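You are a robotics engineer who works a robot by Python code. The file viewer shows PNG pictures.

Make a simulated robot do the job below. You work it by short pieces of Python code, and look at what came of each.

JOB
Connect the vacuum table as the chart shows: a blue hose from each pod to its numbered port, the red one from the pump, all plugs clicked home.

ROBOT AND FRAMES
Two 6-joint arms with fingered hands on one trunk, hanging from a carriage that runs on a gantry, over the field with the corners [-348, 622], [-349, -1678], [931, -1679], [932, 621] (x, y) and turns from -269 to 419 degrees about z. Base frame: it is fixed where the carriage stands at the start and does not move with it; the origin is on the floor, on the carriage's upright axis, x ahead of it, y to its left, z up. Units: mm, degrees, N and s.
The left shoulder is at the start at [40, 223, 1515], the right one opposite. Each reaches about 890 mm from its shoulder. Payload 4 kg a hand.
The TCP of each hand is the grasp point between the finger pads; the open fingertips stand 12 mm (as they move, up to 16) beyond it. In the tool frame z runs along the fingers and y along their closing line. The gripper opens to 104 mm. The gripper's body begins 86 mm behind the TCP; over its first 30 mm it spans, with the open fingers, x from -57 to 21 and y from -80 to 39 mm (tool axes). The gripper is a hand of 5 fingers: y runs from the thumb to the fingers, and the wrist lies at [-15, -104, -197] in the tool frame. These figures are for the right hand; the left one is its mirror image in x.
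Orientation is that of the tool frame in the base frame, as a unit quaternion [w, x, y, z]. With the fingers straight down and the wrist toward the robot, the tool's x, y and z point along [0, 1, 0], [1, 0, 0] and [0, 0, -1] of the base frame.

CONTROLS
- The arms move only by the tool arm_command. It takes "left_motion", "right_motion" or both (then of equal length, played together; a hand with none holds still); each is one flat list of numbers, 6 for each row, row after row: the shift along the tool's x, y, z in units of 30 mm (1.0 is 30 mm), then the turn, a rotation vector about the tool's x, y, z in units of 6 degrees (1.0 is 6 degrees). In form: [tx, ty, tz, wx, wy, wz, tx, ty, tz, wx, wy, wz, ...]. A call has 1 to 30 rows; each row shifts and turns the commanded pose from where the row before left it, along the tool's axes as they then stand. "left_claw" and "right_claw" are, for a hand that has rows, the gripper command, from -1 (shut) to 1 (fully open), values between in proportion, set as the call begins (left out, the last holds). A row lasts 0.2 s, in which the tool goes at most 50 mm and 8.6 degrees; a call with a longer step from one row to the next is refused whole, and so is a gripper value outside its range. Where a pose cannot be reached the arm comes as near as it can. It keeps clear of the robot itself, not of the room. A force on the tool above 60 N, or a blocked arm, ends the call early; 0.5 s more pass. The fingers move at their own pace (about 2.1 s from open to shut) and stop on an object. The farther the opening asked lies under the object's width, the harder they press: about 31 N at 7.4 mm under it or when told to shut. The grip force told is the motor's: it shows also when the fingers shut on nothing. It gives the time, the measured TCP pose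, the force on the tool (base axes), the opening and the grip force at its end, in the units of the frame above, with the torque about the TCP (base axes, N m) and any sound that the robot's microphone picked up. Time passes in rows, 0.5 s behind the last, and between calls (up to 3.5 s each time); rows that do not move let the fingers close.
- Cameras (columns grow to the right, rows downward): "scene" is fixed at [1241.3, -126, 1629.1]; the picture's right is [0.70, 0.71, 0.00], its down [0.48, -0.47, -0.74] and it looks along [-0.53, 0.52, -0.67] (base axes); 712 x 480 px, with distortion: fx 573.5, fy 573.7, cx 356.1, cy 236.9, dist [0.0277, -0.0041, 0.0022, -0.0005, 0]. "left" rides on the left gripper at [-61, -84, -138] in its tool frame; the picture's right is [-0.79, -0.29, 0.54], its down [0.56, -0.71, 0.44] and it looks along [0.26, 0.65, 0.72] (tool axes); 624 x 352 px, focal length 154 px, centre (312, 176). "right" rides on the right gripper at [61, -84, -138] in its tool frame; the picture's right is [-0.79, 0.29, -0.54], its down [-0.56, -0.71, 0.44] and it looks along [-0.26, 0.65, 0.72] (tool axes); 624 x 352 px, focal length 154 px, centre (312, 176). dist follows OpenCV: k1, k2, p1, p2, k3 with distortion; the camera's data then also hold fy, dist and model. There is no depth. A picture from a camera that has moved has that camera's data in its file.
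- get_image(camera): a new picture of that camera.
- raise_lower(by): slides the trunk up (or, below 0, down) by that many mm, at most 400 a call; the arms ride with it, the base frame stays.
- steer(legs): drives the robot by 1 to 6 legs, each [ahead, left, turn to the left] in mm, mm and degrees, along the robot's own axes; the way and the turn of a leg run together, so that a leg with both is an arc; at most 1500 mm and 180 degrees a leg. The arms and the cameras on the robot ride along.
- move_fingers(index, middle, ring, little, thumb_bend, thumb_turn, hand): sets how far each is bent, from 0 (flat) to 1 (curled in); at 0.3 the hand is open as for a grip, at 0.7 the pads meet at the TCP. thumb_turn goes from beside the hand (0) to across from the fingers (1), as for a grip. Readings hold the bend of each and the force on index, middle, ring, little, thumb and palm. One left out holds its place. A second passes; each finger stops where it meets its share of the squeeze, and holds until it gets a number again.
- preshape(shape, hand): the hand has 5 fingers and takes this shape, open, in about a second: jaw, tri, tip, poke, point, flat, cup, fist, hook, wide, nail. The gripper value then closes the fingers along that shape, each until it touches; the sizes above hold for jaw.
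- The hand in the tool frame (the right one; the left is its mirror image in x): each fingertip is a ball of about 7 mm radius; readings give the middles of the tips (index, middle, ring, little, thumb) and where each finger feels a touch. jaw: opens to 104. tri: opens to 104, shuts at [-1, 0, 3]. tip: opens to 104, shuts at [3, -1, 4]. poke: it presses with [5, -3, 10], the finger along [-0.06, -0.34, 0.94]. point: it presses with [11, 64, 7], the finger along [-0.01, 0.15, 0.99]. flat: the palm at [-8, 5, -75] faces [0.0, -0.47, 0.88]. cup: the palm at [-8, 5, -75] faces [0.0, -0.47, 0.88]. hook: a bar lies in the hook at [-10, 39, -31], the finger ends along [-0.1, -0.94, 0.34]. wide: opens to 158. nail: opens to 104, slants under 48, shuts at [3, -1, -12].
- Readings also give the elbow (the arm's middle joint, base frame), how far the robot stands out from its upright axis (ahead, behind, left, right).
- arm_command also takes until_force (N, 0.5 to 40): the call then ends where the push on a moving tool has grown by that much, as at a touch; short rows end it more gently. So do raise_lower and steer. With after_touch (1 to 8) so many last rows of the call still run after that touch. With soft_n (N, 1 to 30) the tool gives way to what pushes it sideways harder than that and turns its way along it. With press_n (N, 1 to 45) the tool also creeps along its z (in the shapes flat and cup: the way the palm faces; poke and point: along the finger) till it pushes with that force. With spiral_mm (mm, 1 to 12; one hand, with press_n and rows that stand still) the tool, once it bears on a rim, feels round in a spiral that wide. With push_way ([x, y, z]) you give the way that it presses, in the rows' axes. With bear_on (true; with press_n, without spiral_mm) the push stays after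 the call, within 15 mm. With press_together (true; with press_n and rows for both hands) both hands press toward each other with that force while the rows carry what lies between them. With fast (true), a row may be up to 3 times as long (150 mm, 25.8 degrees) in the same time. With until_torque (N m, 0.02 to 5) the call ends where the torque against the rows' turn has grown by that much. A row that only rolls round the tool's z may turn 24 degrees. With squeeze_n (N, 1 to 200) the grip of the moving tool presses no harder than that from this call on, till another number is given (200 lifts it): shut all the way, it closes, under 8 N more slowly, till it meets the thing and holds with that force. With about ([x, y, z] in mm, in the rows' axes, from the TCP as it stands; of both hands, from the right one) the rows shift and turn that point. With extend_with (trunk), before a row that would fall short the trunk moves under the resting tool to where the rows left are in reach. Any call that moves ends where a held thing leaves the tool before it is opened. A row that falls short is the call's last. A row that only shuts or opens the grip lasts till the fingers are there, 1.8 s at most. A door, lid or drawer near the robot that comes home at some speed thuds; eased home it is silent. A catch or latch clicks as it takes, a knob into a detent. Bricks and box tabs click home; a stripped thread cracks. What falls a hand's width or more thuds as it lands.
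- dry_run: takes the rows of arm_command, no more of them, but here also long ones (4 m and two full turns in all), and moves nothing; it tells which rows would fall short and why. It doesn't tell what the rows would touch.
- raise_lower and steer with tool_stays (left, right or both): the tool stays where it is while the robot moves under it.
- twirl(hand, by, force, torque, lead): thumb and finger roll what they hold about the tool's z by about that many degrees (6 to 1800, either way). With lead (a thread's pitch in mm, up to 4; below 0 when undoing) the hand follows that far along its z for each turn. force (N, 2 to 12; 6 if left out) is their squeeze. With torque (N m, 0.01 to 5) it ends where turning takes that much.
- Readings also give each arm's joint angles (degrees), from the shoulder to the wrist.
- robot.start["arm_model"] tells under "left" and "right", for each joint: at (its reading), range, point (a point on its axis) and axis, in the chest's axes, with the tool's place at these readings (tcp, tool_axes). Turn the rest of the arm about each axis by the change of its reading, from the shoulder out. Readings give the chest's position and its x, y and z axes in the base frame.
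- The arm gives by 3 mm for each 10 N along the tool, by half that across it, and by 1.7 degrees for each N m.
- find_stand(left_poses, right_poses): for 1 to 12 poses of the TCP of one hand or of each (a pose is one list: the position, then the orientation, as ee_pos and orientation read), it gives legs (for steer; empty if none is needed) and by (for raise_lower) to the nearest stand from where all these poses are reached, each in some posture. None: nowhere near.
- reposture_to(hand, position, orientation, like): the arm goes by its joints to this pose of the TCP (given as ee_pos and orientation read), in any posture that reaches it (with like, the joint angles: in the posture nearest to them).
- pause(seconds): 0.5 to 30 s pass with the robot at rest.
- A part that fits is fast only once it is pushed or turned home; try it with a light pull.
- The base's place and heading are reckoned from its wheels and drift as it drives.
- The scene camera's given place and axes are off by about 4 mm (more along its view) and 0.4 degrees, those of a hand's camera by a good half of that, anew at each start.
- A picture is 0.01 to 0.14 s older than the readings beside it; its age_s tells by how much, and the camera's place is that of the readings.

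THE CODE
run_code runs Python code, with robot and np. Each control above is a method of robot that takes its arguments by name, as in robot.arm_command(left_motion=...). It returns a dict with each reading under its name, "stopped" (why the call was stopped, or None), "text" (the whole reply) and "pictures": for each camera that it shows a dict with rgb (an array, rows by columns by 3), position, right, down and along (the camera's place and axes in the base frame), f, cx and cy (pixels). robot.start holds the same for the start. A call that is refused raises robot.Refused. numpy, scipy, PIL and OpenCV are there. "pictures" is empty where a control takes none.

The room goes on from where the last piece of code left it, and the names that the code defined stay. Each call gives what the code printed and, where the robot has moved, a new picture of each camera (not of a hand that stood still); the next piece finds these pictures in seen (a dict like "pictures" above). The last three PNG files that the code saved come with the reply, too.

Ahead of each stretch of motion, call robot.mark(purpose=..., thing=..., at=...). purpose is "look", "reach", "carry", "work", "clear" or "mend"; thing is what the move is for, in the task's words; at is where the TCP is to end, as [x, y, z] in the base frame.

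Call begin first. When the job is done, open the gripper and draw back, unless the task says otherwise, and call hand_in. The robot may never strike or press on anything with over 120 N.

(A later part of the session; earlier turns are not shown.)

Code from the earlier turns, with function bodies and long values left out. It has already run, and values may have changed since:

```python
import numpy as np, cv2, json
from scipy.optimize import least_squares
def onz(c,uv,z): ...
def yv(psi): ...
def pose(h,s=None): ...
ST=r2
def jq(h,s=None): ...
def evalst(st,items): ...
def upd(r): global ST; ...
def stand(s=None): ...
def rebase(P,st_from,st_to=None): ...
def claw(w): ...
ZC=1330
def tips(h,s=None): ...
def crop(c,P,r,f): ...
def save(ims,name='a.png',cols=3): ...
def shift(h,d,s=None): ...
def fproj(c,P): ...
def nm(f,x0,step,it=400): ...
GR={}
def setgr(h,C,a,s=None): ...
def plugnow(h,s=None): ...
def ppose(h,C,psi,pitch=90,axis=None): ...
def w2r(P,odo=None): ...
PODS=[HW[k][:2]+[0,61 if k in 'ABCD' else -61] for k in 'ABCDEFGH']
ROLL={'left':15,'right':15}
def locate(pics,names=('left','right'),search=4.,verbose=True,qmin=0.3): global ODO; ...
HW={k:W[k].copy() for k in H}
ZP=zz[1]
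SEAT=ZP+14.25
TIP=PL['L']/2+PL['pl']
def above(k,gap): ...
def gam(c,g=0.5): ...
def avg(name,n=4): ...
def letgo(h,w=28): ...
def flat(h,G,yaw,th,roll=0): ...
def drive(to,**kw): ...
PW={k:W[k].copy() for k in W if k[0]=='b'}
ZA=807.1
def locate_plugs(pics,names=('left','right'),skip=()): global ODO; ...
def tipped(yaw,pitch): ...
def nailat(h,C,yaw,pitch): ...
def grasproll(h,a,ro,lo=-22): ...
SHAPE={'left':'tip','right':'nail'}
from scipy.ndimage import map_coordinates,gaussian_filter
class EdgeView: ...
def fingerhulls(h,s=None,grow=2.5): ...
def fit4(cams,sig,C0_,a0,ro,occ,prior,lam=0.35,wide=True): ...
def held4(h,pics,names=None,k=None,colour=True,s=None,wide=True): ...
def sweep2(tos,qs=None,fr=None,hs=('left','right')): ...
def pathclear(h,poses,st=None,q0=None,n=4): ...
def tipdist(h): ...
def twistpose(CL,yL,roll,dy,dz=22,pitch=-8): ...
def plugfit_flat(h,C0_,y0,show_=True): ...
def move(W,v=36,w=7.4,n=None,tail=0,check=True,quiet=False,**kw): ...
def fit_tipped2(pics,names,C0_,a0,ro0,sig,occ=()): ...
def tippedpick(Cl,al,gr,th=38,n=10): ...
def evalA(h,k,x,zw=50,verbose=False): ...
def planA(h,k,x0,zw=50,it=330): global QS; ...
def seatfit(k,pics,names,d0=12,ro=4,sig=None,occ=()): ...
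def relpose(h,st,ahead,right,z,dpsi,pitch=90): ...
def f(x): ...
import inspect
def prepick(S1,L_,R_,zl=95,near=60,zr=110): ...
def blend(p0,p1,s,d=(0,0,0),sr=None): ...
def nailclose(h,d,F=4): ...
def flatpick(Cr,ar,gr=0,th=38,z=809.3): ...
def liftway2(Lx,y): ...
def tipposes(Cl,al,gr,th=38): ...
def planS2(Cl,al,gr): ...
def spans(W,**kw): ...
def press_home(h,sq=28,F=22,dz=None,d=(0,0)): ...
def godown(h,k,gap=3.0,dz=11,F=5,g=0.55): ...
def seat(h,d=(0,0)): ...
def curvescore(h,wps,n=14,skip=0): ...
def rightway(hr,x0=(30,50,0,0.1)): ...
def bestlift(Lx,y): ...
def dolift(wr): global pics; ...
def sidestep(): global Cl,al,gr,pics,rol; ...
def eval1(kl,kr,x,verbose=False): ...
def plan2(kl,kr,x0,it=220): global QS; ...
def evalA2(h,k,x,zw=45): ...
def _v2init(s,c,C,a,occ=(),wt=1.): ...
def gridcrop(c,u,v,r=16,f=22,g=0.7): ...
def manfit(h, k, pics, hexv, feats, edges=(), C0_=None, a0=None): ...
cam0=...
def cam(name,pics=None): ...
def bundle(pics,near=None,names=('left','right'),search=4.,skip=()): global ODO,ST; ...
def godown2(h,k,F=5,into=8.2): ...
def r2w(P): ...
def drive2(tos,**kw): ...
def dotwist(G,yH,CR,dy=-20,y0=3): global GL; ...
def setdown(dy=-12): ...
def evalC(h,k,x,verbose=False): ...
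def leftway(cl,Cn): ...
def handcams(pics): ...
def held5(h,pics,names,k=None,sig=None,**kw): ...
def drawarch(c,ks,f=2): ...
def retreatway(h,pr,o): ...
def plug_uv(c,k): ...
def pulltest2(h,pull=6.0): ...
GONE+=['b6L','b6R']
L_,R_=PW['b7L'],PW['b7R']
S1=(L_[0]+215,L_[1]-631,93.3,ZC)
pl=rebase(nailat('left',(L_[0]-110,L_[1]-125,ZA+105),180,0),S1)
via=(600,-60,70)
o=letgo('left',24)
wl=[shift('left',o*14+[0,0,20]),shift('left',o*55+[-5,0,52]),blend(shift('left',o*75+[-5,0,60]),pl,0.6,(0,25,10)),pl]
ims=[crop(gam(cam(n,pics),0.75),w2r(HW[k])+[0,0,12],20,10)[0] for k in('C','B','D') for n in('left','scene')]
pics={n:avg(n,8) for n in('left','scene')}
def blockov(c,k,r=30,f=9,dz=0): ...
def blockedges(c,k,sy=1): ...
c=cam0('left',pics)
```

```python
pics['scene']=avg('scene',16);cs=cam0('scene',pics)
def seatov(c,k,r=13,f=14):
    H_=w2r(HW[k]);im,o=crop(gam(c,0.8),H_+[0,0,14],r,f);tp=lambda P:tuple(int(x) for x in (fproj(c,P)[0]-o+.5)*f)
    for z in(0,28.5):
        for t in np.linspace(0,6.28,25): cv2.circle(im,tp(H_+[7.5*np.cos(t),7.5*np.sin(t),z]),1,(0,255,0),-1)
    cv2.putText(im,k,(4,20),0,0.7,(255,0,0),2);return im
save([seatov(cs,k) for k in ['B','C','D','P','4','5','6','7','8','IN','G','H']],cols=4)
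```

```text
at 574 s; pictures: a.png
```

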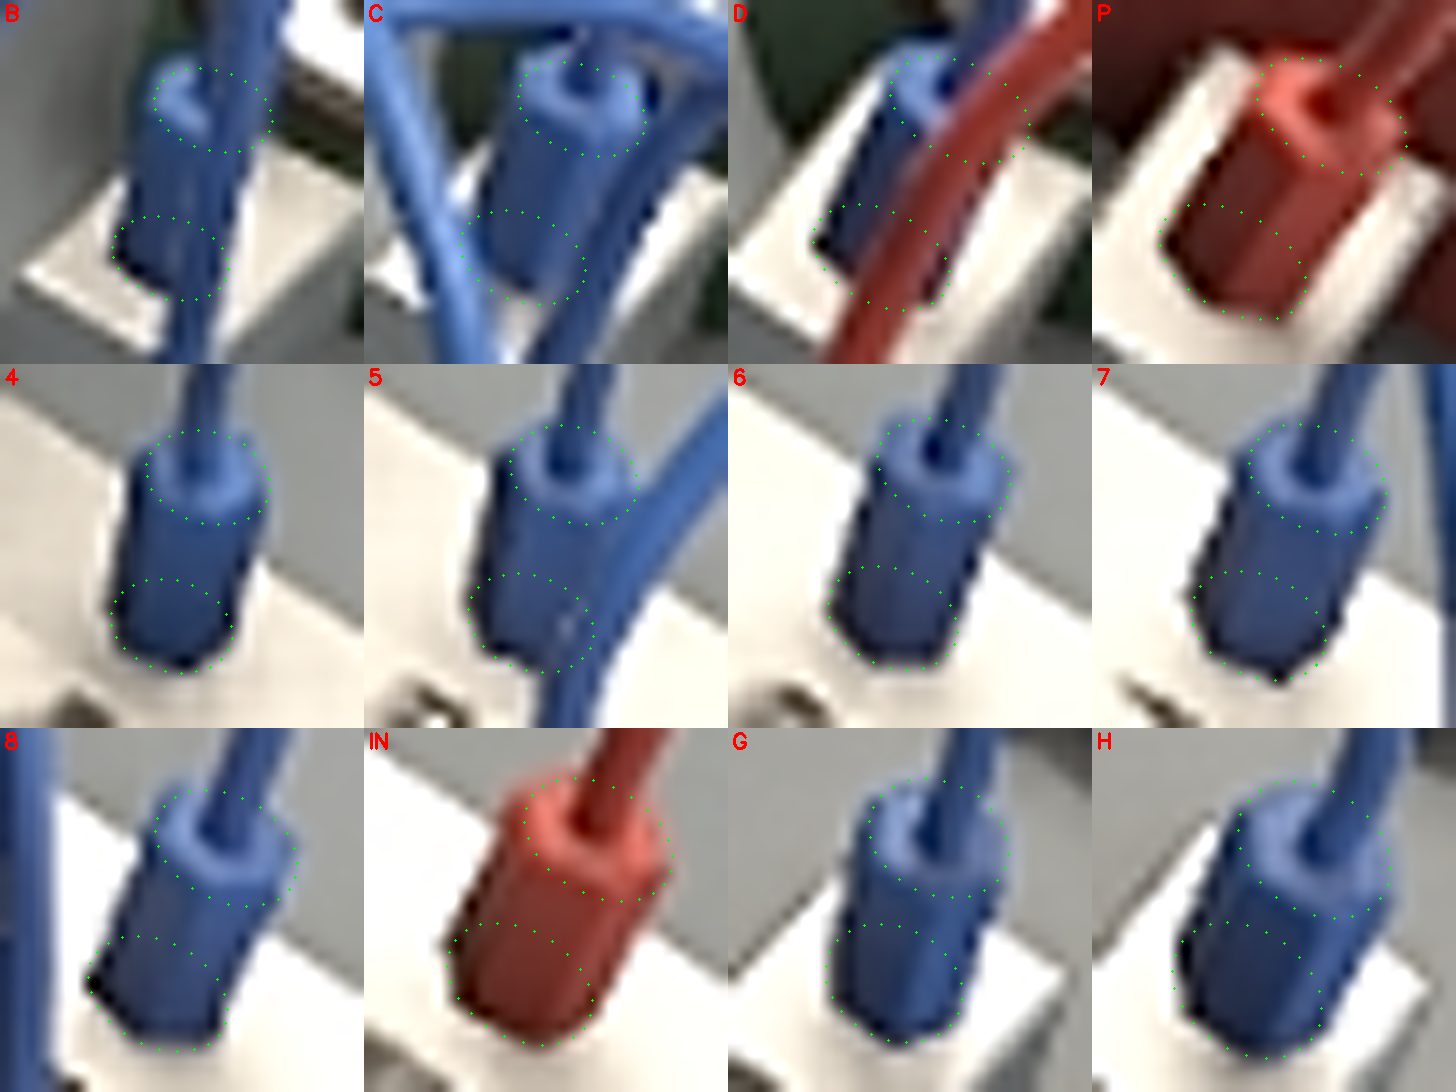

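```python
print(PODS,{k:np.round(HW[k],1).tolist() for k in 'ABCD'})
pics['left']=avg('left',16);c=cam0('left',pics);rgb=c['rgb'].astype('f')
def discpts(c,ctr,z=846,r0=24,dr=5):
    out=[];wh=rgb.min(2)
    for t in np.radians(np.arange(0,360,6)):
        rs=np.arange(r0-dr,r0+dr,0.1);uv=fproj(c,np.c_[ctr[0]+rs*np.cos(t),ctr[1]+rs*np.sin(t),np.full(len(rs),z)])
        p=map_coordinates(wh,uv[:,::-1].T,order=3);col=np.array([map_coordinates(rgb[...,i],uv[:,::-1].T,order=1) for i in range(3)])
        if p[:12].min()<170 or (col[2]-col[0]).max()>28: continue
        hi,lo=np.median(p[:12]),np.percentile(p,12);i=np.argmax(p<(hi+lo)/2)
        if hi-lo>70 and 10<i<len(rs)-10: out.append(uv[i])
    return np.array(out)
ims=[];DP={}
for k in 'ABCD':
    ctr=w2r(np.r_[PODS['ABCD'.index(k)][:2],846]) if abs(PODS['ABCD'.index(k)][1]-650)<20 else None
    DP[k]=discpts(c,ctr);im,o=crop(c,ctr,40,5);[cv2.circle(im,tuple(int(x) for x in (p-o+.5)*5),1,(255,0,0),-1) for p in DP[k]];ims.append(im)
    Q=np.array([onz(c,p,846) for p in DP[k]]);r=least_squares(lambda x:np.hypot(Q[:,0]-x[0],Q[:,1]-x[1])-x[2],[ctr[0],ctr[1],24],loss='cauchy',f_scale=0.3);print(k,len(Q),r.x[:2]-w2r(HW[k])[:2],r.x[2],np.std(r.fun))
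save(ims,cols=4)
```

```text
[array([840.5, 660.7]), array([946.1, 660.3]), array([1051.,  660.]), array([1156.1,  659.5]), array([840.4, 330.4]), array([945.7, 330.4]), array([1050.8,  330. ]), array([1155.9,  329.7])] {'A': [840.6, 599.1, 839.8], 'B': [946.1, 598.7, 839.8], 'C': [1051.1, 598.4, 839.8], 'D': [1156.2, 597.9, 839.8]}
A 37 [ 1.1 63.3] 26.269651334562678 1.7887359580905926
B 42 [ 1.4 63. ] 26.30432658355929 0.1908264980313917
C 25 [ 1.7 61.9] 25.685736554523903 0.24833164872680122
D 42 [ 3.1 63.5] 26.400917966139126 0.6962375442865094
at 574 s; pictures: a.png
```

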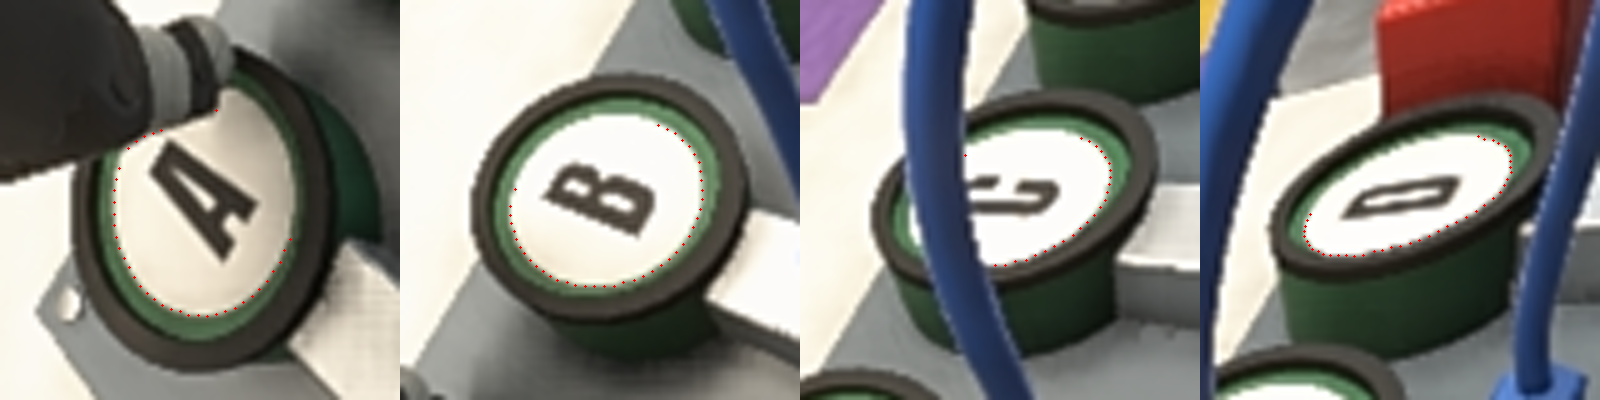

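```python
sweep2([via,S1])
robot.mark(purpose='reach',thing='blue hose for pod E, left plug',at=[float(L_[0]),float(L_[1]),ZA])
drive2([via,S1])
upd(robot.preshape(shape='nail',hand='left'));SHAPE['left']='nail'
pics={n:avg(n,2) for n in('left','right','scene')}
locate_plugs(pics,skip=GONE)
print(pose('left')[0],pose('right')[0],ST['left_gripper_width'],ST['right_gripper_width'])
CL=w2r(PW['b7L']);CR=w2r(PW['b7R']);st=stand();yH=180
G=CL+3.5*yv(yH)
print(evalst(st,[('left',[nailat('left',G,yH,0),twistpose(G,yH,12,-8,18,-6),twistpose(G,yH,31,-20,22,-8)],jq('left'))]))
print(evalst(st,[('right',[flat('right',(CR[0]-6,CR[1]+3,809.5),2,38)],[25,-11,35,-94,-56,60])]))
hl=nailat('left',G+[0,0,20],yH,0);wl=[nailat('left',G+[-12,-14,48],yH,0),hl];hr=flat('right',(CR[0]+16,CR[1]+2,836),0,38)
wr=rightway(hr,(0,0,0,0.2));print(curvescore('left',wl)[:4])
```

```text
sweep left chart 53 arches [57, 84, 112, 137, 163, 189, 217, 245, 273, 299] min 58 fixed 44
 sweep right chart 316 arches [177, 165, 154, 145, 136, 130, 125, 122, 121, 117] min 95 fixed 63
t 576.8 stopped: None | base [493.7, -106.7, 93.3] chest [494.1, -107.0, 1330.8]
[ 494.1 -107.    93.3 1330.8]
ODO [-1.54, 0.32, -0.07] lb7L(0.0,-0.2) lb8L(0.0,0.3)
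[163.7 401.9 903. ] [734.8 327.1 917.7] 96.5 26.6
(np.float64(4.225233441844226), [array([ 27.4, -11. ,  53.1, -26.8, -43.5,  27.8]), array([ 33.4, -12.6,  49. , -30.1, -57.8,  24.1]), array([ 49.9, -12. ,  22.5, -26.3, -67.2,  23.3])])
(np.float64(4.334822596110646), [array([ 36.4, -14.4,  16.7, -95.9, -60.1,  61.9])])
[ 0.3  0.2 -0.3  0.4  6.5 16.9 -1.6  0.7] (np.float64(1.9835183376934413), np.float64(171.6129753386095), np.float64(12.919961182199131), np.float64(87.28210551482161), array([11. , 12.4, 14. , 13.8,  9.7,  5.9,  3.4,  2.1,  2.6,  2.8,  2.2,  2. ,  2. ,  2.3]))
(np.float64(2.936875107555654), np.float64(565.1410933476276), np.float64(3.40847756192386), np.float64(82.36902586055328))
at 580 s; pictures: scene, right, left
```

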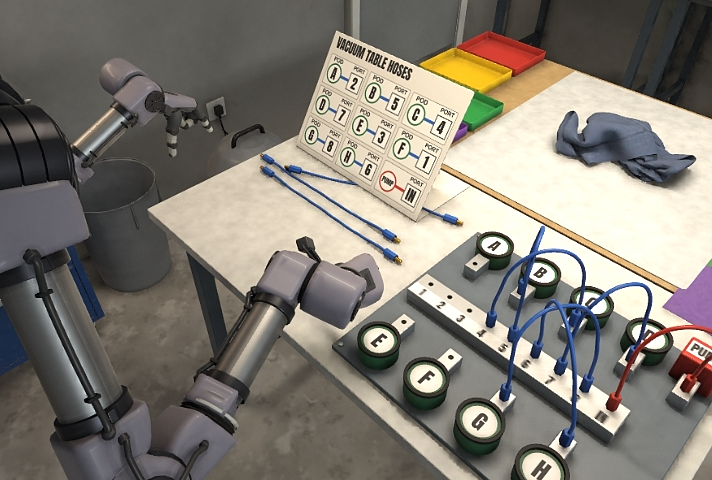

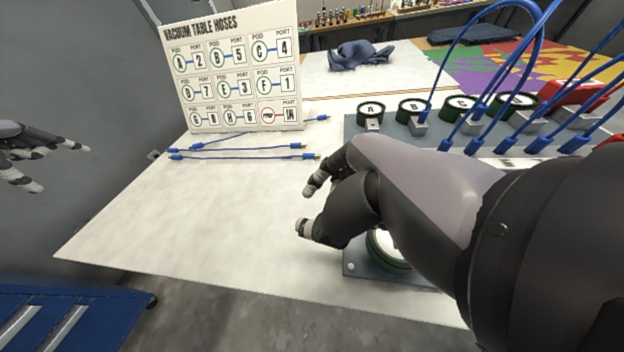

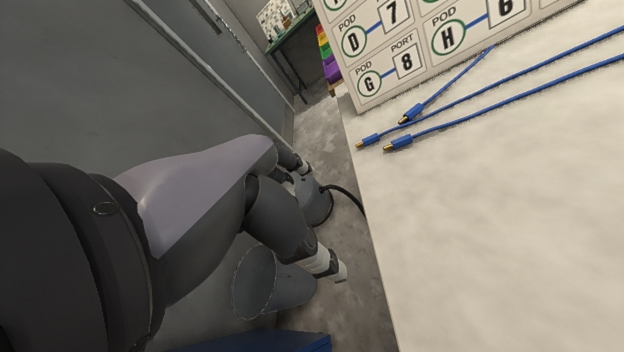

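```python
move({'left':wl,'right':wr},left_claw=claw(22),right_claw=claw(25),tail=1)
CL,yL=plugfit_flat('left',CL,180)
```

```text
t 585.9 stopped: None | base [493.5, -106.8, 93.4] chest [494.1, -107.0, 1330.9]
  left pos [274.0, 528.1, 813.4] F [0.0, 0.6, 0.5] M [-0.03, 0.02, 0.02] w 20.8 grip 0.0 ff [0.0, 0.0, 0.2, 0.1, 0.1, 0.0] q [ 26.7 -11.6  58.2 -25.4 -47.5  25.3]
  right pos [701.6, 528.1, 840.9] F [-0.7, 0.6, 0.0] M [0.01, 0.0, 0.01] w 27.8 grip 0.1 ff [0.1, 0.0, 0.0, 0.1, 0.0, 0.0] q [ 31.3 -14.1  31.8 -90.2 -60.4  50.5]
   > left joints allow a turn about the tool's z of: [80.0, -60.0]
   > right joints allow a turn about the tool's z of: [10.0, -90.0]
plug [279.3 525.8 807.1] 179.5 tips mid [278.2 527.4 826.1]
at 586 s; pictures: scene, right, left, a.png
```

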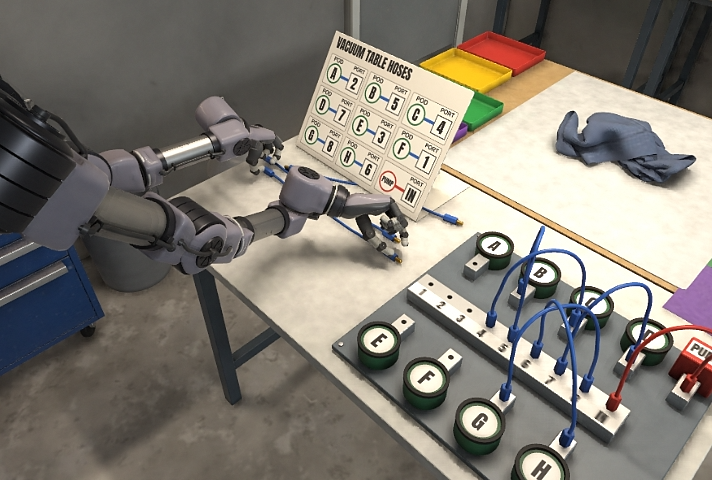

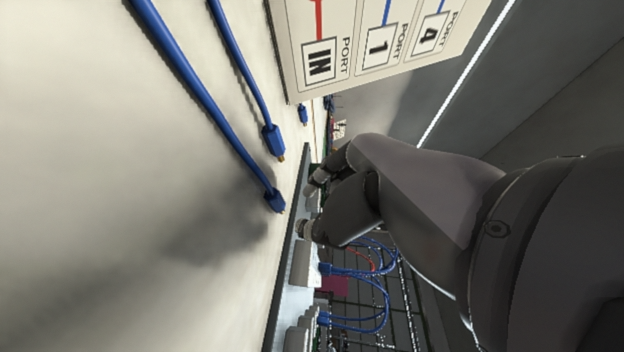

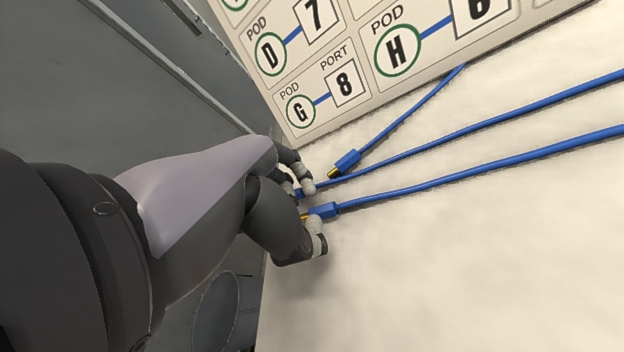

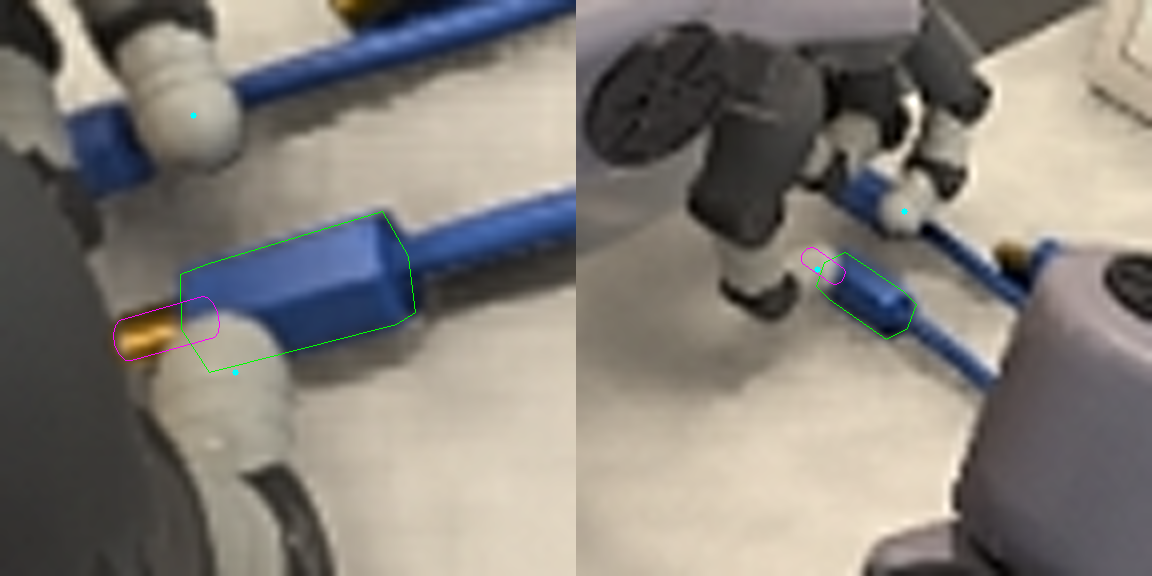

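```python
exec(inspect.getsource(plugfit_flat).replace("c=cam(h,pics);","handcams(pics);c=cam(h,pics);"),globals())
CL2,yL=plugfit_flat('left',CL,180,False)
G2=CL2+3.5*yv(yL);d=G2-tips('left')[[0,4]].mean(0);print(d)
G=CL+3.5*yv(yL)
nailclose('left',d)
yH=180
if 26<tipdist('left')<30 and min(ST['left_finger forces'][0],ST['left_finger forces'][4])>2.5: Cr,ar,ror=dotwist(G,yH,CR,-21,3)
```

```text
plug [282.1 525.7 807.1] 179.9 tips mid [278.2 527.4 826.1]
[  0.4  -1.7 -19. ]
F [0.3, -1.2, 4.9] [[275.2, 544.8, 808.5], [279.4, 508.0, 808.0]] [0.0, 0.0, 0.1, 0.1, 2.4, 0.1] 587.1
t 589.1 stopped: None | base [493.5, -106.8, 93.4] chest [494.0, -106.9, 1330.9]
  left pos [272.9, 528.1, 796.1] F [-0.3, -1.2, 3.9] M [0.09, 0.0, 0.03] w 13.0 grip 5.3 ff [4.4, 0.0, 0.0, 0.0, 4.7, 0.0] q [ 27.  -11.1  53.9 -26.7 -43.5  27.7]
   > left_touch: [[-5.2, 6.7, -10.9], -, -, -, [-1.7, -10.0, -13.5]]
   > left joints allow a turn about the tool's z of: [70.0, -50.0]
left tips [ -7.3  10.7 -12.7] [  0.7 -14.8 -14.4] bend [0.74, 0.99, 1.0, 1.0, 0.5, 1.0] ff [4.4, 0.0, 0.0, 0.0, 4.7, 0.0] w 13.0 grip 5.3 ['left_touch: [[-5.2, 6.7, -10.9], -, -, -, [-1.7, -10.0, -13.5]]']
span 17.3 idx n [-0.9 -4.3 -2.1] thumb n [ 1.   5.3 -0.6] pts [276.  535.3 807.5] [277.3 518.1 809. ]
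[[277.  539.6 809.6]
 [276.3 512.8 809.6]] dist 26.8
t 591.3 stopped: None | base [493.5, -106.9, 93.4] chest [494.0, -106.9, 1330.8]
  left pos [269.8, 499.1, 815.1] F [0.2, -0.3, 0.1] M [0.06, 0.03, 0.0] w 12.0 grip 4.9 ff [3.5, 0.1, 0.0, 0.0, 3.7, 0.0] q [ 48.7 -12.   24.4 -26.2 -67.8  22.5]
   > left_touch: [[-6.4, 6.9, -10.0], -, -, -, [-2.0, -9.9, -12.3]]
   > left joints allow a turn about the tool's z of: [30.0, -10.0]
dist 27.4
fit C [682.4 529.9 807.5] axis [100.   4.   0.] roll 35 offs [ 0.1 -0.   0.5  0.1] score 278 | alts [(219, [-0.2, 0.3, -0.3]), (158, [0.9, -0.7, -0.1]), (198, [0.7, -1.4, -0.2]), (199, [1.7, 0.7, -0.5])]
grasp roll 4.682154924733624
at 591 s; pictures: scene, left, a.png
```

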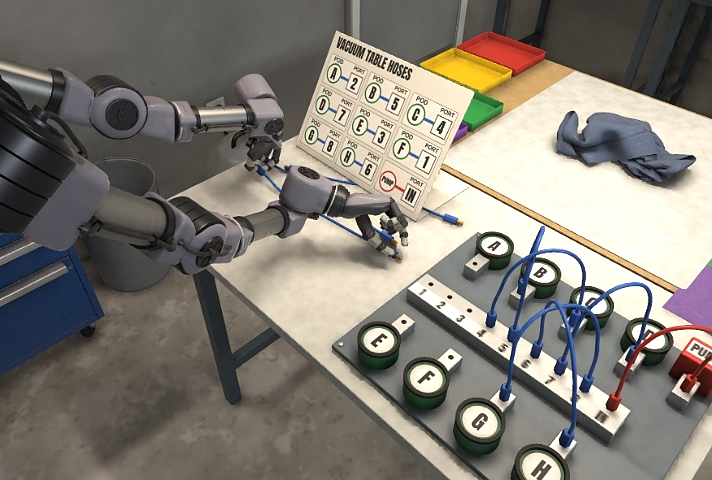

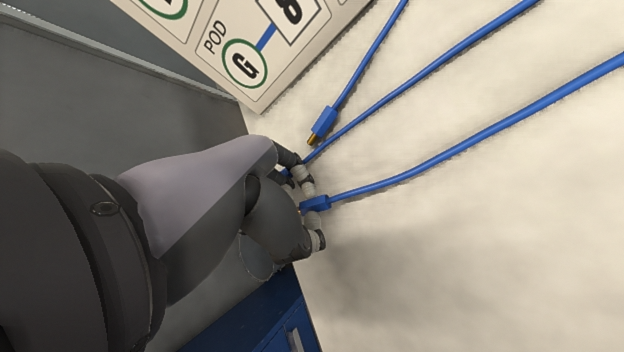

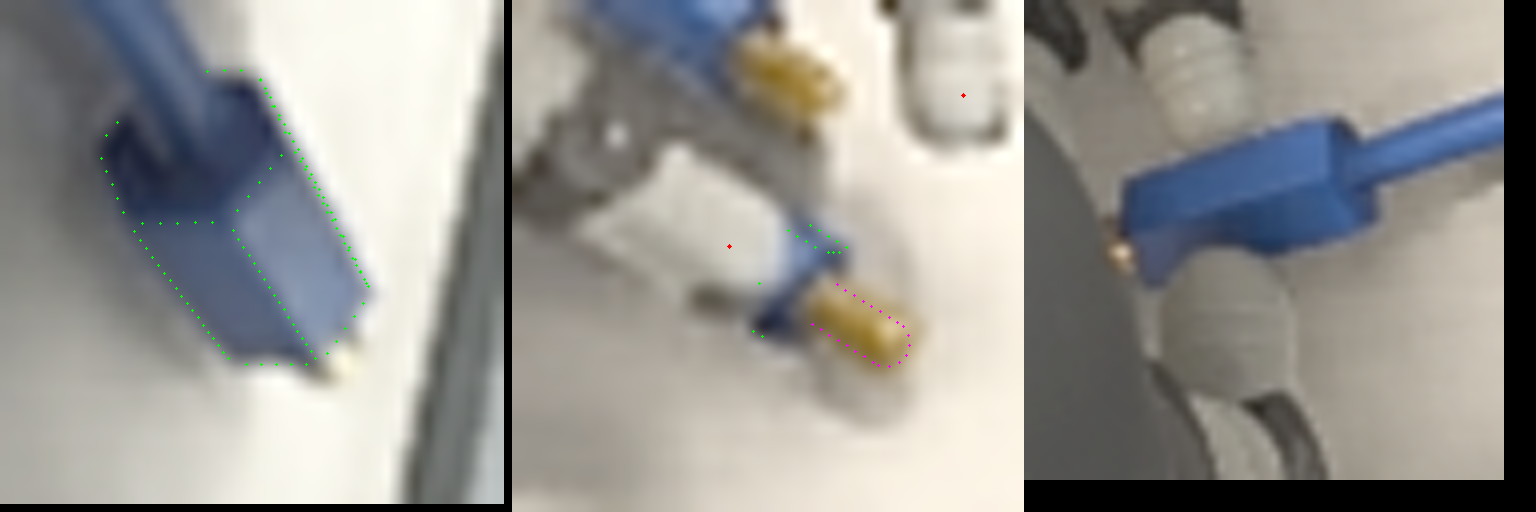

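```python
exec(inspect.getsource(flatpick).replace("[e*0.9]","[np.array([0,0,-2.2])+0.5*(e-[0,0,-2.2])]"),globals())
flatpick(Cr,ar,z=809.6)
pics={n:avg(n,2) for n in('right','scene')};ROLL['right']=ror;handcams(pics)
C,a,ims=held4('right',pics,['right','scene']);save(ims)
```

```text
path right margin 2.1 arches [238, 244, 249, 255, 260, 261, 263, 264, 265] fixed [13, 9, 6, 3, 0, -2, -5, -8, -11] chart 73
err [-1.   0.5 -2.2] [[680.3, 549.6, 812.0], [679.0, 508.5, 810.7]] 27.8 [0.0, -0.4, -0.6]
t 594.4 stopped: None | base [493.5, -106.8, 93.4] chest [494.1, -107.1, 1330.8]
  right pos [679.5, 528.9, 814.9] F [-0.3, -0.5, 0.9] M [0.02, -0.02, -0.02] w 13.8 grip 16.2 ff [12.5, 0.1, 0.1, 0.0, 12.5, 0.0] q [ 36.8 -14.5  16.  -96.1 -60.5  62.4]
   > left_touch: [[-6.0, 6.7, -10.4], -, -, -, [-1.9, -9.2, -11.9]]
   > right_touch: [[5.4, 6.6, 2.5], -, -, -, [-1.0, -6.5, 2.1]]
   > right joints allow a turn about the tool's z of: [0.0, -80.0]
right tips [6.  9.8 2.6] [ -2.3 -11.7   2.2] bend [0.68, 0.95, 0.97, 0.98, 0.65, 1.0] ff [12.5, 0.1, 0.1, 0.0, 12.5, 0.0] w 13.8 grip 16.2 ['right_touch: [[5.4, 6.6, 2.5], -, -, -, [-1.0, -6.5, 2.1]]']
span 14.6 idx n [-0.  -3.3 -0. ] thumb n [-0.3  5.4 -0. ] pts [678.9 536.5 810.4] [681.1 522.4 813.3]
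[ 1.4 -0.8  0.4] dist 23.0
C [683.8 528.4 811.9] axis [97. 25. -8.] roll 35 bend [1.  4.1] offs [ 0.  -0.  -0.5  0.4] score 124
fit C [685.1 529.2 810. ] axis [99. 15.  1.] roll 42 offs [-0.  -0.1 -0.   0. ] score 193 | alts [(197, [-1.8, 1.7, -2.1]), (143, [-1.7, 1.1, -1.6]), (163, [-1.1, 0.6, -1.2]), (177, [-1.9, 1.1, -2.2])]
  tool C [0.5 0.1 7.4] axis [-58.  25.  78.] back 5.0 off [-0.  -0.1  1.9] tilt 90.6
at 594 s; pictures: scene, right, a.png
```

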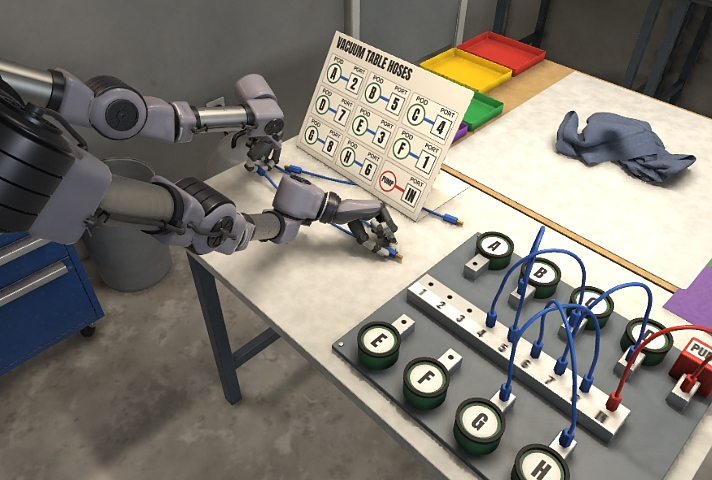

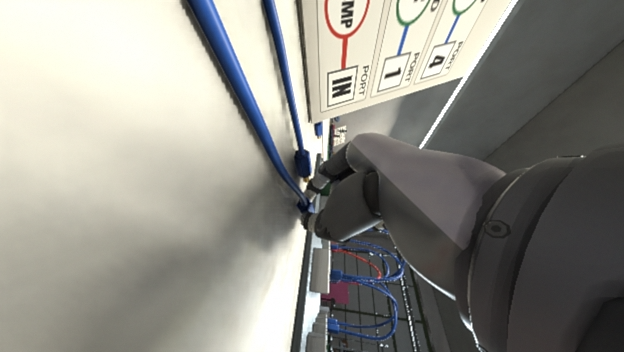

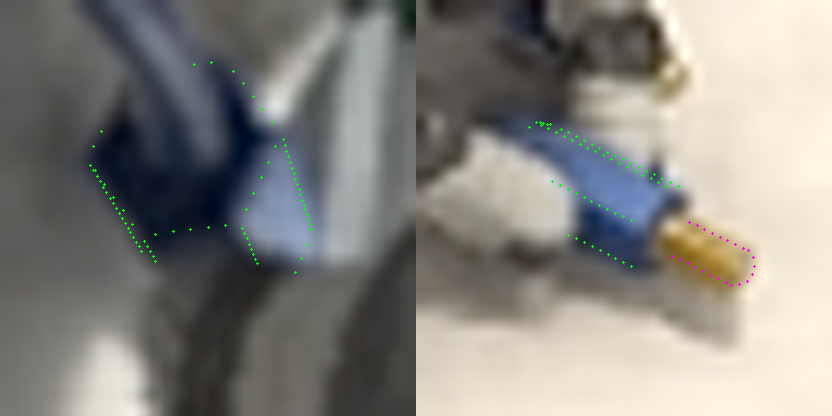

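```python
setgr('right',C,a)
setdown(-12);wr=bestlift(CL[0],C[1]-6);print(curvescore('right',wr)[:4])
dolift(wr)
Cl,al,rol,ims=fit_tipped2(pics,['left','right'],CL+[10,-13,7],tipped(182,24),16,[0.3,0.6],fingerhulls('left'))
save(ims);gr=grasproll('left',al,rol);print(evalst(stand(),[('left',tipposes(Cl,al,gr),jq('left'))]))
for g in(gr,gr+3,19.5):
    tp=tipposes(Cl,al,g);print(g,curvescore('left',tp)[:4])
```

```text
t 596.3 stopped: None | base [493.5, -106.9, 93.4] chest [494.1, -107.2, 1330.9]
  left pos [271.3, 512.8, 797.9] F [-1.1, -0.7, -0.2] M [-0.01, 0.01, 0.01] w 11.8 grip 4.6 ff [3.1, 0.1, 0.0, 0.0, 3.3, 0.1] q [ 26.9 -11.5  56.2 -26.  -49.8  24.7]
   > left_touch: [[-5.4, 5.7, -10.0], -, -, -, [-2.3, -8.5, -11.6]]
   > right_touch: [[5.4, 7.7, 3.9], -, -, -, [-0.2, -6.8, 2.1]]
   > left joints allow a turn about the tool's z of: [80.0, -50.0]
open 21.6 597.8
(np.float64(1.446318571196052), 4, 88, 94)
(np.float64(1.4288430900665627), np.float64(225.22085361413286), np.float64(0.5416449844134377), np.float64(77.95992188541491))
 path left margin 2.7 arches [563, 563, 563, 564, 565, 571, 578, 586, 595] fixed [-13, -5, 1, 9, 16, 35, 54, 73, 92] chart 85
t 601.1 stopped: None | base [493.5, -106.8, 93.4] chest [494.1, -107.0, 1330.8]
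  right pos [631.2, 524.4, 929.2] F [0.0, 0.1, -0.3] M [0.02, -0.03, -0.03] w 11.7 grip 17.7 ff [15.9, 0.1, 0.0, 0.0, 15.8, 0.1] q [ 34.4  -5.6  76.    6.3 -85.8  11.1]
  left pos [272.6, 549.2, 904.9] F [0.1, -0.1, -1.2] M [0.01, 0.0, -0.02] w 21.8 grip 0.0 ff [0.0, 0.0, 0.0, 0.0, 0.1, 0.0] q [ 33.2 -10.8  67.9 -14.8 -65.2  15.5]
   > right_touch: [[5.2, 7.4, 3.4], -, -, -, [0.8, -6.4, 2.0]]
   > left joints allow a turn about the tool's z of: [80.0, -70.0]
   > right joints allow a turn about the tool's z of: [90.0, -70.0]
dist 24.6
C [285.5 515.3 814.3] axis [-91.  -5. -42.] roll 20 bend [ 0.5 -3. ] offs [-0.  -0.3 -0.2  0.6] score 526
fit C [284.6 515.3 814. ] axis [-92.  -4. -39.] roll 16 offs [-0.  -0.1 -0.1  0.6] score 461 | alts [(457, [0.1, 0.0, 0.0]), (449, [-0.0, -0.2, -0.4]), (406, [-0.1, -0.0, -0.1]), (451, [-0.1, -0.0, -0.4])]
pitch 23 yaw -178 grasp roll 14
(np.float64(-0.11923611750163943), [array([ 35.5, -18.3,  46.8, -46.5, -62.9,  17.4]), array([ 36.6, -17.8,  34.9, -56.3, -56.5,  26.3])])
14.009767754925804 (np.float64(-0.4149600990831992), np.float64(480.97044144196957), np.float64(-11.773964709861161), np.float64(80.47548328372123))
17.009767754925804 (np.float64(0.6347814744286246), np.float64(481.1137341828045), np.float64(-12.752183831773209), np.float64(78.81436458674285))
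19.5 (np.float64(1.5115631255058979), np.float64(481.38540020690334), np.float64(-13.375986759414786), np.float64(77.62460000938977))
at 602 s; pictures: scene, right, left, a.png
```

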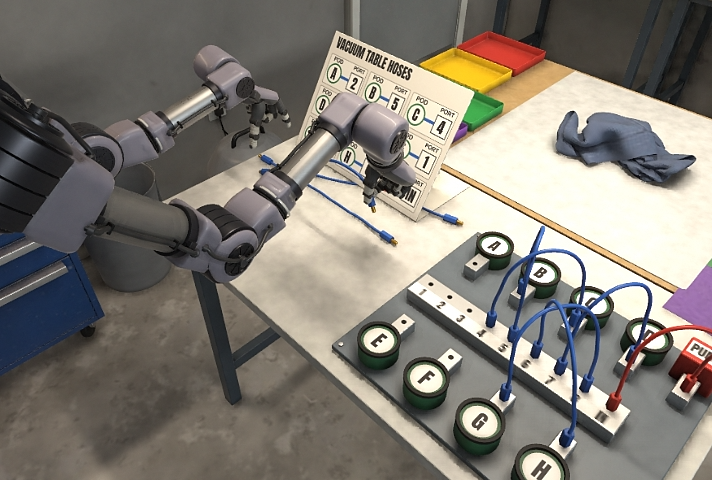

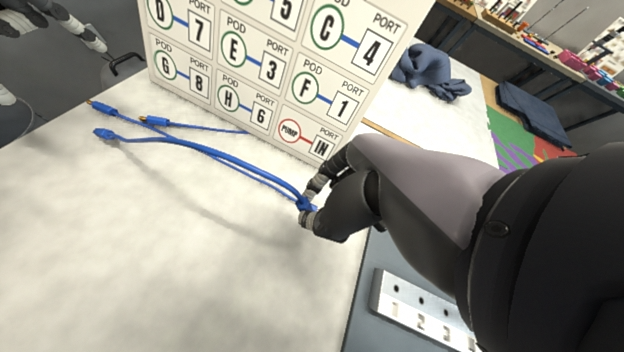

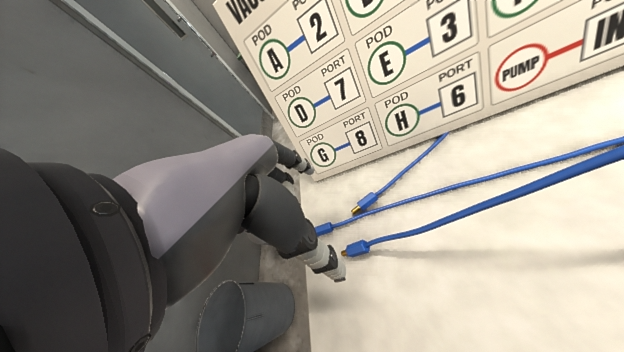

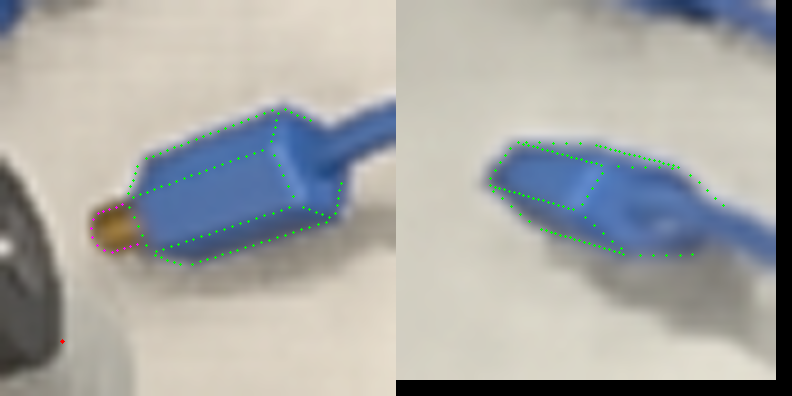

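```python
exec(inspect.getsource(tippedpick).replace("[e*0.9]","[np.array([0,0,-2.5])+0.5*(e-[0,0,-2.5])]"),globals())
gr=18.5;robot.mark(purpose='reach',thing='blue hose, left plug',at=[float(x) for x in tipposes(Cl,al,gr)[1][0]])
tippedpick(Cl,al,gr);ROLL['left']=rol
for x0 in([650,-20,70,45,30],[600,30,55,40,10],[720,-50,80,45,50]):
    plan2('3','E',x0)
```

```text
err [-1.  -0.6 -0.7] [[290.8, 535.0, 810.9], [288.6, 497.0, 822.9]] 23.6 [0.2, 0.1, -0.2]
t 606.0 stopped: None | base [493.5, -106.8, 93.4] chest [494.1, -107.1, 1330.9]
  left pos [287.8, 516.2, 820.8] F [-0.2, 0.0, -0.3] M [-0.01, 0.0, 0.01] w 9.8 grip 14.5 ff [12.3, 0.0, 0.1, 0.1, 12.3, 0.1] q [ 39.2 -17.6  32.  -52.9 -58.3  22.5]
   > left_touch: [[-4.5, 6.5, 4.0], -, -, -, [-0.6, -7.2, 2.3]]
   > right_touch: [[5.5, 6.6, 3.4], -, -, -, [1.9, -6.2, 1.8]]
   > left joints allow a turn about the tool's z of: [50.0, -20.0]
left tips [-5.9  9.9  3.7] [  3.2 -11.7   1.7] bend [0.67, 0.96, 0.99, 0.99, 0.66, 1.0] ff [12.3, 0.0, 0.1, 0.1, 12.3, 0.1] w 9.8 grip 14.5 ['left_touch: [[-4.5, 6.5, 4.0], -, -, -, [-0.6, -7.2, 2.3]]']
span 14.3 idx n [-1.  -3.4  1.1] thumb n [ 2.5  4.3 -3.2] pts [289.  521.7 814. ] [288.  508.7 819.9]
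[ 0.2 -0.7  0.4] dist 23.5
cost 4.2 [609. -36.  74.  38.  58.] L marg -2.6 clr 9 arch 33 chart 174 R marg -2.6 clr 8 arch 81 chart 305 gap 42 twist 161 [ 51. -22.  26.  27. -60. -14.] [ -0. -13. 107.  10. -74.  29.]
cost 4.4 [543. -22.  64.  32.  54.] L marg -2.9 clr 9 arch 16 chart 166 R marg -2.9 clr 8 arch 82 chart 306 gap 46 twist 151 [ 65. -17.   2.  38. -49. -21.] [  6. -13. 100.  12. -75.  24.]
cost 4.0 [600.   9.  71.  22.  67.] L marg -2.5 clr 6 arch 16 chart 154 R marg -0.1 clr 8 arch 80 chart 302 gap 41 twist 153 [ 51. -21.  26.  30. -70. -24.] [ -2. -11. 110.  18. -81.  19.]
at 606 s; pictures: scene, left, a.png
```

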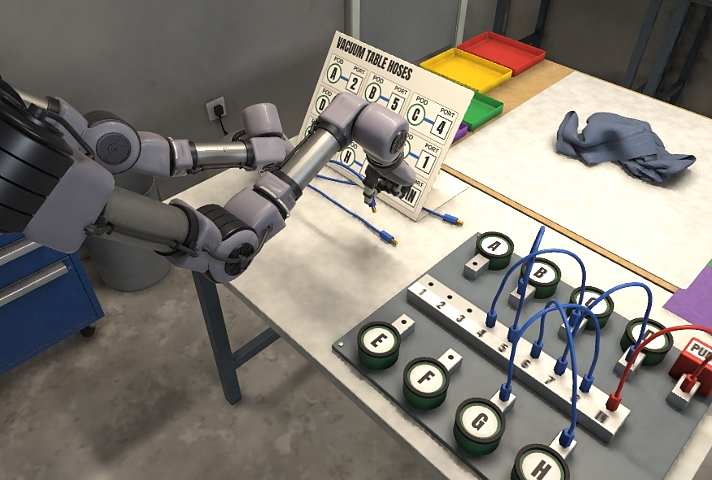

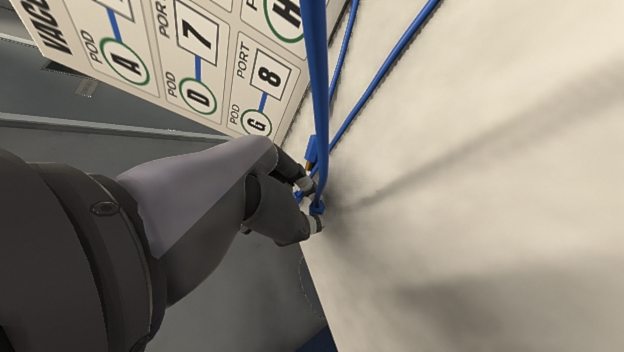

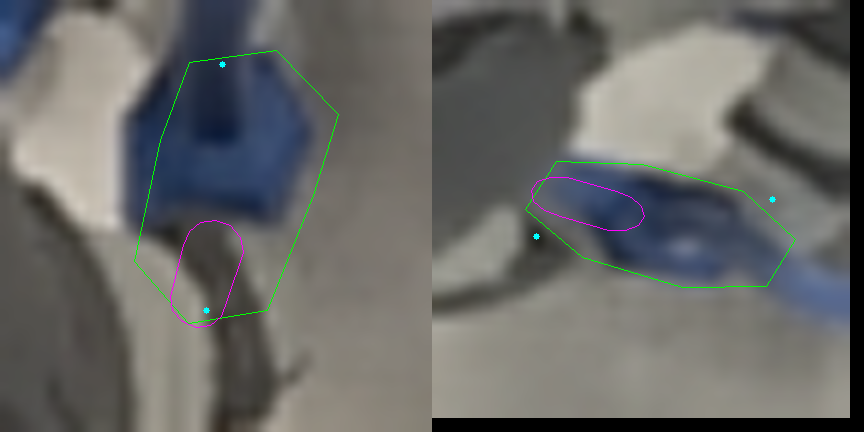

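```python
print('right first at E');xE=planA('right','E',[470,-120,68,25,700,500,65],zw=50,it=300)
print('left first at 3');x3=planA('left','3',[760,-70,78,38,960,340,50],zw=50,it=300)
for h,k,x0,q0 in(('left','3',[720,-60,68,38],[45,-10,45,35,-75,-20.]),('left','3',[620,20,50,35],[42,-8,45,31,-60,0.]),('right','E',[540,-120,78,35],[5,-8,100,0,-70,50.])):
    QS={h:np.array(q0)};r=nm(lambda x:evalC(h,k,x)+0.02*x[3],x0,[30,20,6,8],150);print(h,k,'%.1f'%r.fun,end=' ');evalC(h,k,r.x,True)
```

```text
right first at E
cost -5.7 [ 445. -106.   70.   30.  710.  522.   60.] marg 9.1 7.1 clear 7 arches 94 214 chart 114 fixedw 84 gap 168 view cam 16 scene 0 span 185 twist -0 camdist 309 [ 14.8  -2.9  86.6   2.9 -62.2  56.2] [ 49.5 -15.4  38.9  23.7 -57.9   7. ]
left first at 3
cost -6.0 [ 723.  -74.   70.   35. 1067.  328.   53.] marg 9.0 11.4 clear 9 arches 16 39 chart 167 fixedw 48 gap 205 view cam 18 scene 16 span 232 twist -0 camdist 357 [ 44.4  -8.7  42.5  37.6 -75.6 -20.2] [  3.9   3.4 112.3  22.3 -80.9  38.5]
left 3 -5.5 [ 775. -108.   41.   73.] marg 13.0 clear 9 arches 30 chart 210 [ -7.  30. 102.  35. -49.  52.]
left 3 -5.5 [646. -29.  25.  73.] marg 12.1 clear 9 arches 30 chart 210 [-16.  25. 110.  11. -49.  77.]
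right E -7.8 [411.  97.  82. -42.] marg 7.1 clear 7 arches 133 chart 298 [-17.  -3. 112. -41. -85. 140.]
at 606 s; pictures: none, as the robot has not moved
```

```python
SA=(450,-108,70,ZC);psR=20;wait=relpose('left',SA,645,5,SEAT+55,-6);Cw=wait[0]+wait[1]@GR['left'][0];print(Cw)
QS={'right':np.array([15,-3,87,3,-62,56.]),'left':np.array([45,-12,45,24,-58,7.])}
for p in(10,20,30): evalA('right','E',[*SA[:3],p,Cw[0],Cw[1],64],55,True)
SB=(480,-8,50,ZC);print(rebase(wait,SA,SB)[0])
for p in(38,44,50): evalC('left','3',[*SB[:3],p],True)
cl=rebase(wait,SA);cr=rebase(ppose('right',(HW['E'][0]-8,HW['E'][1]+4,SEAT+55),psR),SA)
Cn=plugnow('left')[0];print(cl[0],cr[0],Cn,pose('right')[0])
wl=leftway(cl,Cn)
wr=[blend(pose('right'),cr,0.5,(-5,0,0),0.5),cr]
print(curvescore('right',wr));spans({'left':wl,'right':wr})
ql=pathclear('left',[pose('left')]+wl);qr=pathclear('right',[pose('right')]+wr)
sweep2(SA,{'left':ql,'right':qr})
```

```text
[675.3 496.4 909.1]
[ 450. -108.   70.   10.  675.  496.   64.] marg -0.2 2.9 clear 8 arches 110 251 chart 142 fixedw 89 gap 169 view cam 13 scene -5 span 196 twist -41 camdist 326 [ 12.9 -10.8  84.9 -19.9 -59.4  79.5] [ 35.9 -15.5  63.8  18.3 -67.8  12.7]
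[ 450. -108.   70.   20.  675.  496.   64.] marg 3.9 2.9 clear 8 arches 101 251 chart 142 fixedw 89 gap 173 view cam 14 scene -2 span 196 twist -31 camdist 326 [ 13.6  -7.4  86.3  -8.8 -60.4  67.4] [ 35.9 -15.5  63.8  18.3 -67.8  12.7]
[ 450. -108.   70.   30.  675.  496.   64.] marg 8.1 2.9 clear 7 arches 93 251 chart 142 fixedw 89 gap 177 view cam 15 scene 0 span 196 twist -21 camdist 326 [ 14.9  -3.8  86.3   2.1 -62.1  56. ] [ 35.9 -15.5  63.8  18.3 -67.8  12.7]
[895.6 487.  914.4]
[480  -8  50  38] marg 8.2 clear 9 arches 18 chart 170 [ 46. -12.  38.  29. -57.  -1.]
[480  -8  50  44] marg 5.2 clear 9 arches 20 chart 180 [ 41. -13.  46.  23. -56.   7.]
[480  -8  50  50] marg 2.1 clear 9 arches 22 chart 192 [ 37. -15.  52.  18. -54.  15.]
[456.5 538.1 915.3] [650.3 503.5 915.5] [284.8 514.6 814.4] [631.1 524.4 929.2]
[41.3 24.5 87.8 54.7 54.4 88.4  3.7  0.8] (np.float64(2.002049349176751), np.float64(469.95328548410913), np.float64(4.157680450468433), np.float64(80.50693785263272), array([2.2, 2. , 2.1, 2.3, 2.7, 3.7, 5.1, 6.5, 7.7, 8.6, 9.2, 8.8, 6.5, 2.9]))
(np.float64(2.8087866410075755), np.float64(215.48811993253224), np.float64(87.9307905811495), np.float64(130.3717303453962), array([10.1, 10.4, 10. ,  9.4,  8.8,  8.1,  7.4,  6.6,  5.9,  5.1,  4.4,  3.7,  3.3,  2.8]))
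span,pitchL,pitchR,gap [(360, 23, 69, 180), (343, 29, 72, 185), (328, 38, 74, 201), (311, 47, 77, 200), (294, 56, 79, 202), (275, 66, 82, 208), (254, 75, 84, 213), (228, 83, 87, 204), (187, 90, 89, 163)]
 path left margin 1.8 arches [480, 480, 479, 479, 478, 486, 497, 510, 524, 535, 540, 544, 524, 510, 496, 483, 469] fixed [-12, -10, -7, -5, -2, 6, 15, 25, 34, 45, 55, 66, 77, 80, 83, 86, 90] chart 79
 path right margin 2.8 arches [239, 233, 228, 224, 220, 216, 214, 214, 215] fixed [99, 98, 96, 95, 94, 92, 91, 89, 87] chart 129
 sweep left chart 113 arches [469, 452, 435, 417, 400, 383, 367, 350, 334, 317] min 251 fixed 90
 sweep right chart 155 arches [215, 201, 188, 176, 165, 155, 145, 131, 119, 110] min 98 fixed 63
at 606 s; pictures: none, as the robot has not moved
```

```python
psR=27;wait=relpose('left',SA,652,0,SEAT+55,-8)
cl=rebase(wait,SA);cr=rebase(ppose('right',(HW['E'][0]-8,HW['E'][1]+4,SEAT+55),psR),SA)
wl[-1]=cl;wr=[blend(pose('right'),cr,0.5,(-5,0,0),0.5),cr];print(curvescore('left',wl)[:4],curvescore('right',wr)[:4])
robot.mark(purpose='carry',thing='blue hose to pod E and port 3',at=[float(x) for x in ppose('right',above('E',9),psR)[0]])
move({'left':wl,'right':wr},v=30,w=6.5,left_claw=-1,right_claw=-1,squeeze_n=22);print('dist %.1f %.1f'%(tipdist('left'),tipdist('right')))
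sweep2(SA)
drive(SA)
pics={n:avg(n,4) for n in('left','right','scene')}
locate(pics,search=7);bundle(pics,'E')
ROLL['right']=13
C,a,ims=held4('right',pics,['right','left','scene'],None)
save(ims)
```

```text
(np.float64(2.0043756972792437), np.float64(474.04731077494705), np.float64(3.914972705835339), np.float64(80.44952254828127)) (np.float64(5.616750545821366), np.float64(208.4430281905331), np.float64(87.93072632304029), np.float64(130.25469293647024))
t 609.1 stopped: None | base [493.5, -106.8, 93.4] chest [494.1, -107.1, 1330.9]
  left pos [450.2, 543.3, 913.3] F [-0.2, -0.2, 0.0] M [0.01, 0.01, -0.01] w 8.5 grip 22.0 ff [20.8, 0.1, 0.0, 0.0, 20.8, 0.1] q [ 38.2 -14.1  60.5  21.1 -68.1  10.2]
  right pos [651.7, 504.6, 916.1] F [-0.7, -0.7, -0.3] M [-0.02, -0.03, 0.02] w 11.2 grip 22.0 ff [19.5, 0.0, 0.1, 0.1, 19.4, 0.0] q [ 16.4  -6.8  93.9  -3.2 -71.   59.3]
   > left_touch: [[-5.9, 6.9, 3.9], -, -, -, [-3.2, -7.5, 2.6]]
   > right_touch: [[4.2, 7.0, 2.8], -, -, -, [0.7, -6.9, 1.8]]
   > left joints allow a turn about the tool's z of: [40.0, -70.0]
   > right joints allow a turn about the tool's z of: [100.0, -160.0]
dist 22.3 23.1
 sweep left chart 108 arches [474, 457, 439, 422, 404, 387, 370, 354, 337, 320] min 254 fixed 89
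 sweep right chart 152 arches [207, 194, 182, 169, 157, 147, 138, 131, 118, 107] min 93 fixed 63
t 610.7 stopped: None | base [449.5, -111.8, 70.4] chest [448.3, -107.6, 1329.8]
   > left_touch: [[-5.8, 6.9, 4.2], -, -, -, [-2.4, -6.5, 3.1]]
   > right_touch: [[4.6, 7.5, 3.0], -, -, -, [1.9, -7.0, 1.9]]
[ 448.3 -107.6   70.3 1329.8]
ODO [-0.95, -1.42, -0.08] l1(0.7,0.3) l2(0.9,0.5) l3(1.0,0.2) lA(1.3,1.1) lE(0.4,-0.5) r1(-1.7,0.0) r3(-1.4,0.6)
left tcp corr [-1.3  1.7  0. ] rot [0.01, 0.08, 0.03]
right tcp corr [-0.   0.6 -0.1] rot [-0.02, -0.02, -0.03]
ODO [-0.38, -0.47, -0.07] l1(0.3,0.0) l2(0.2,0.3) l3(0.0,-0.0) lA(0.7,0.3) lE(-0.0,-0.1) r1(-0.3,-0.1) r3(0.0,0.4)
C [827.7 399.3 912.4] axis [ -9.  -9. -99.] roll 8 bend [ 0.3 -1.8] offs [-0.1 -0.2 -0.2  0.4  2.  -0.6] score 410
fit C [827.9 398.8 911.7] axis [ -9.  -8. -99.] roll 9 offs [ 0.1 -0.1  0.1  0.3  0.3 -0.3] score 392 | alts [(391, [-0.0, -0.0, 0.0]), (350, [0.1, -0.1, -0.1]), (379, [-0.3, 0.4, -0.1]), (385, [0.3, -0.2, -0.5])]
  tool C [ 3.4 -0.1  6.8] axis [-61.  13.  78.] back 2.9 off [ 1.8 -2.2  0. ] tilt 7.1
at 611 s; pictures: scene, right, left, a.png
```

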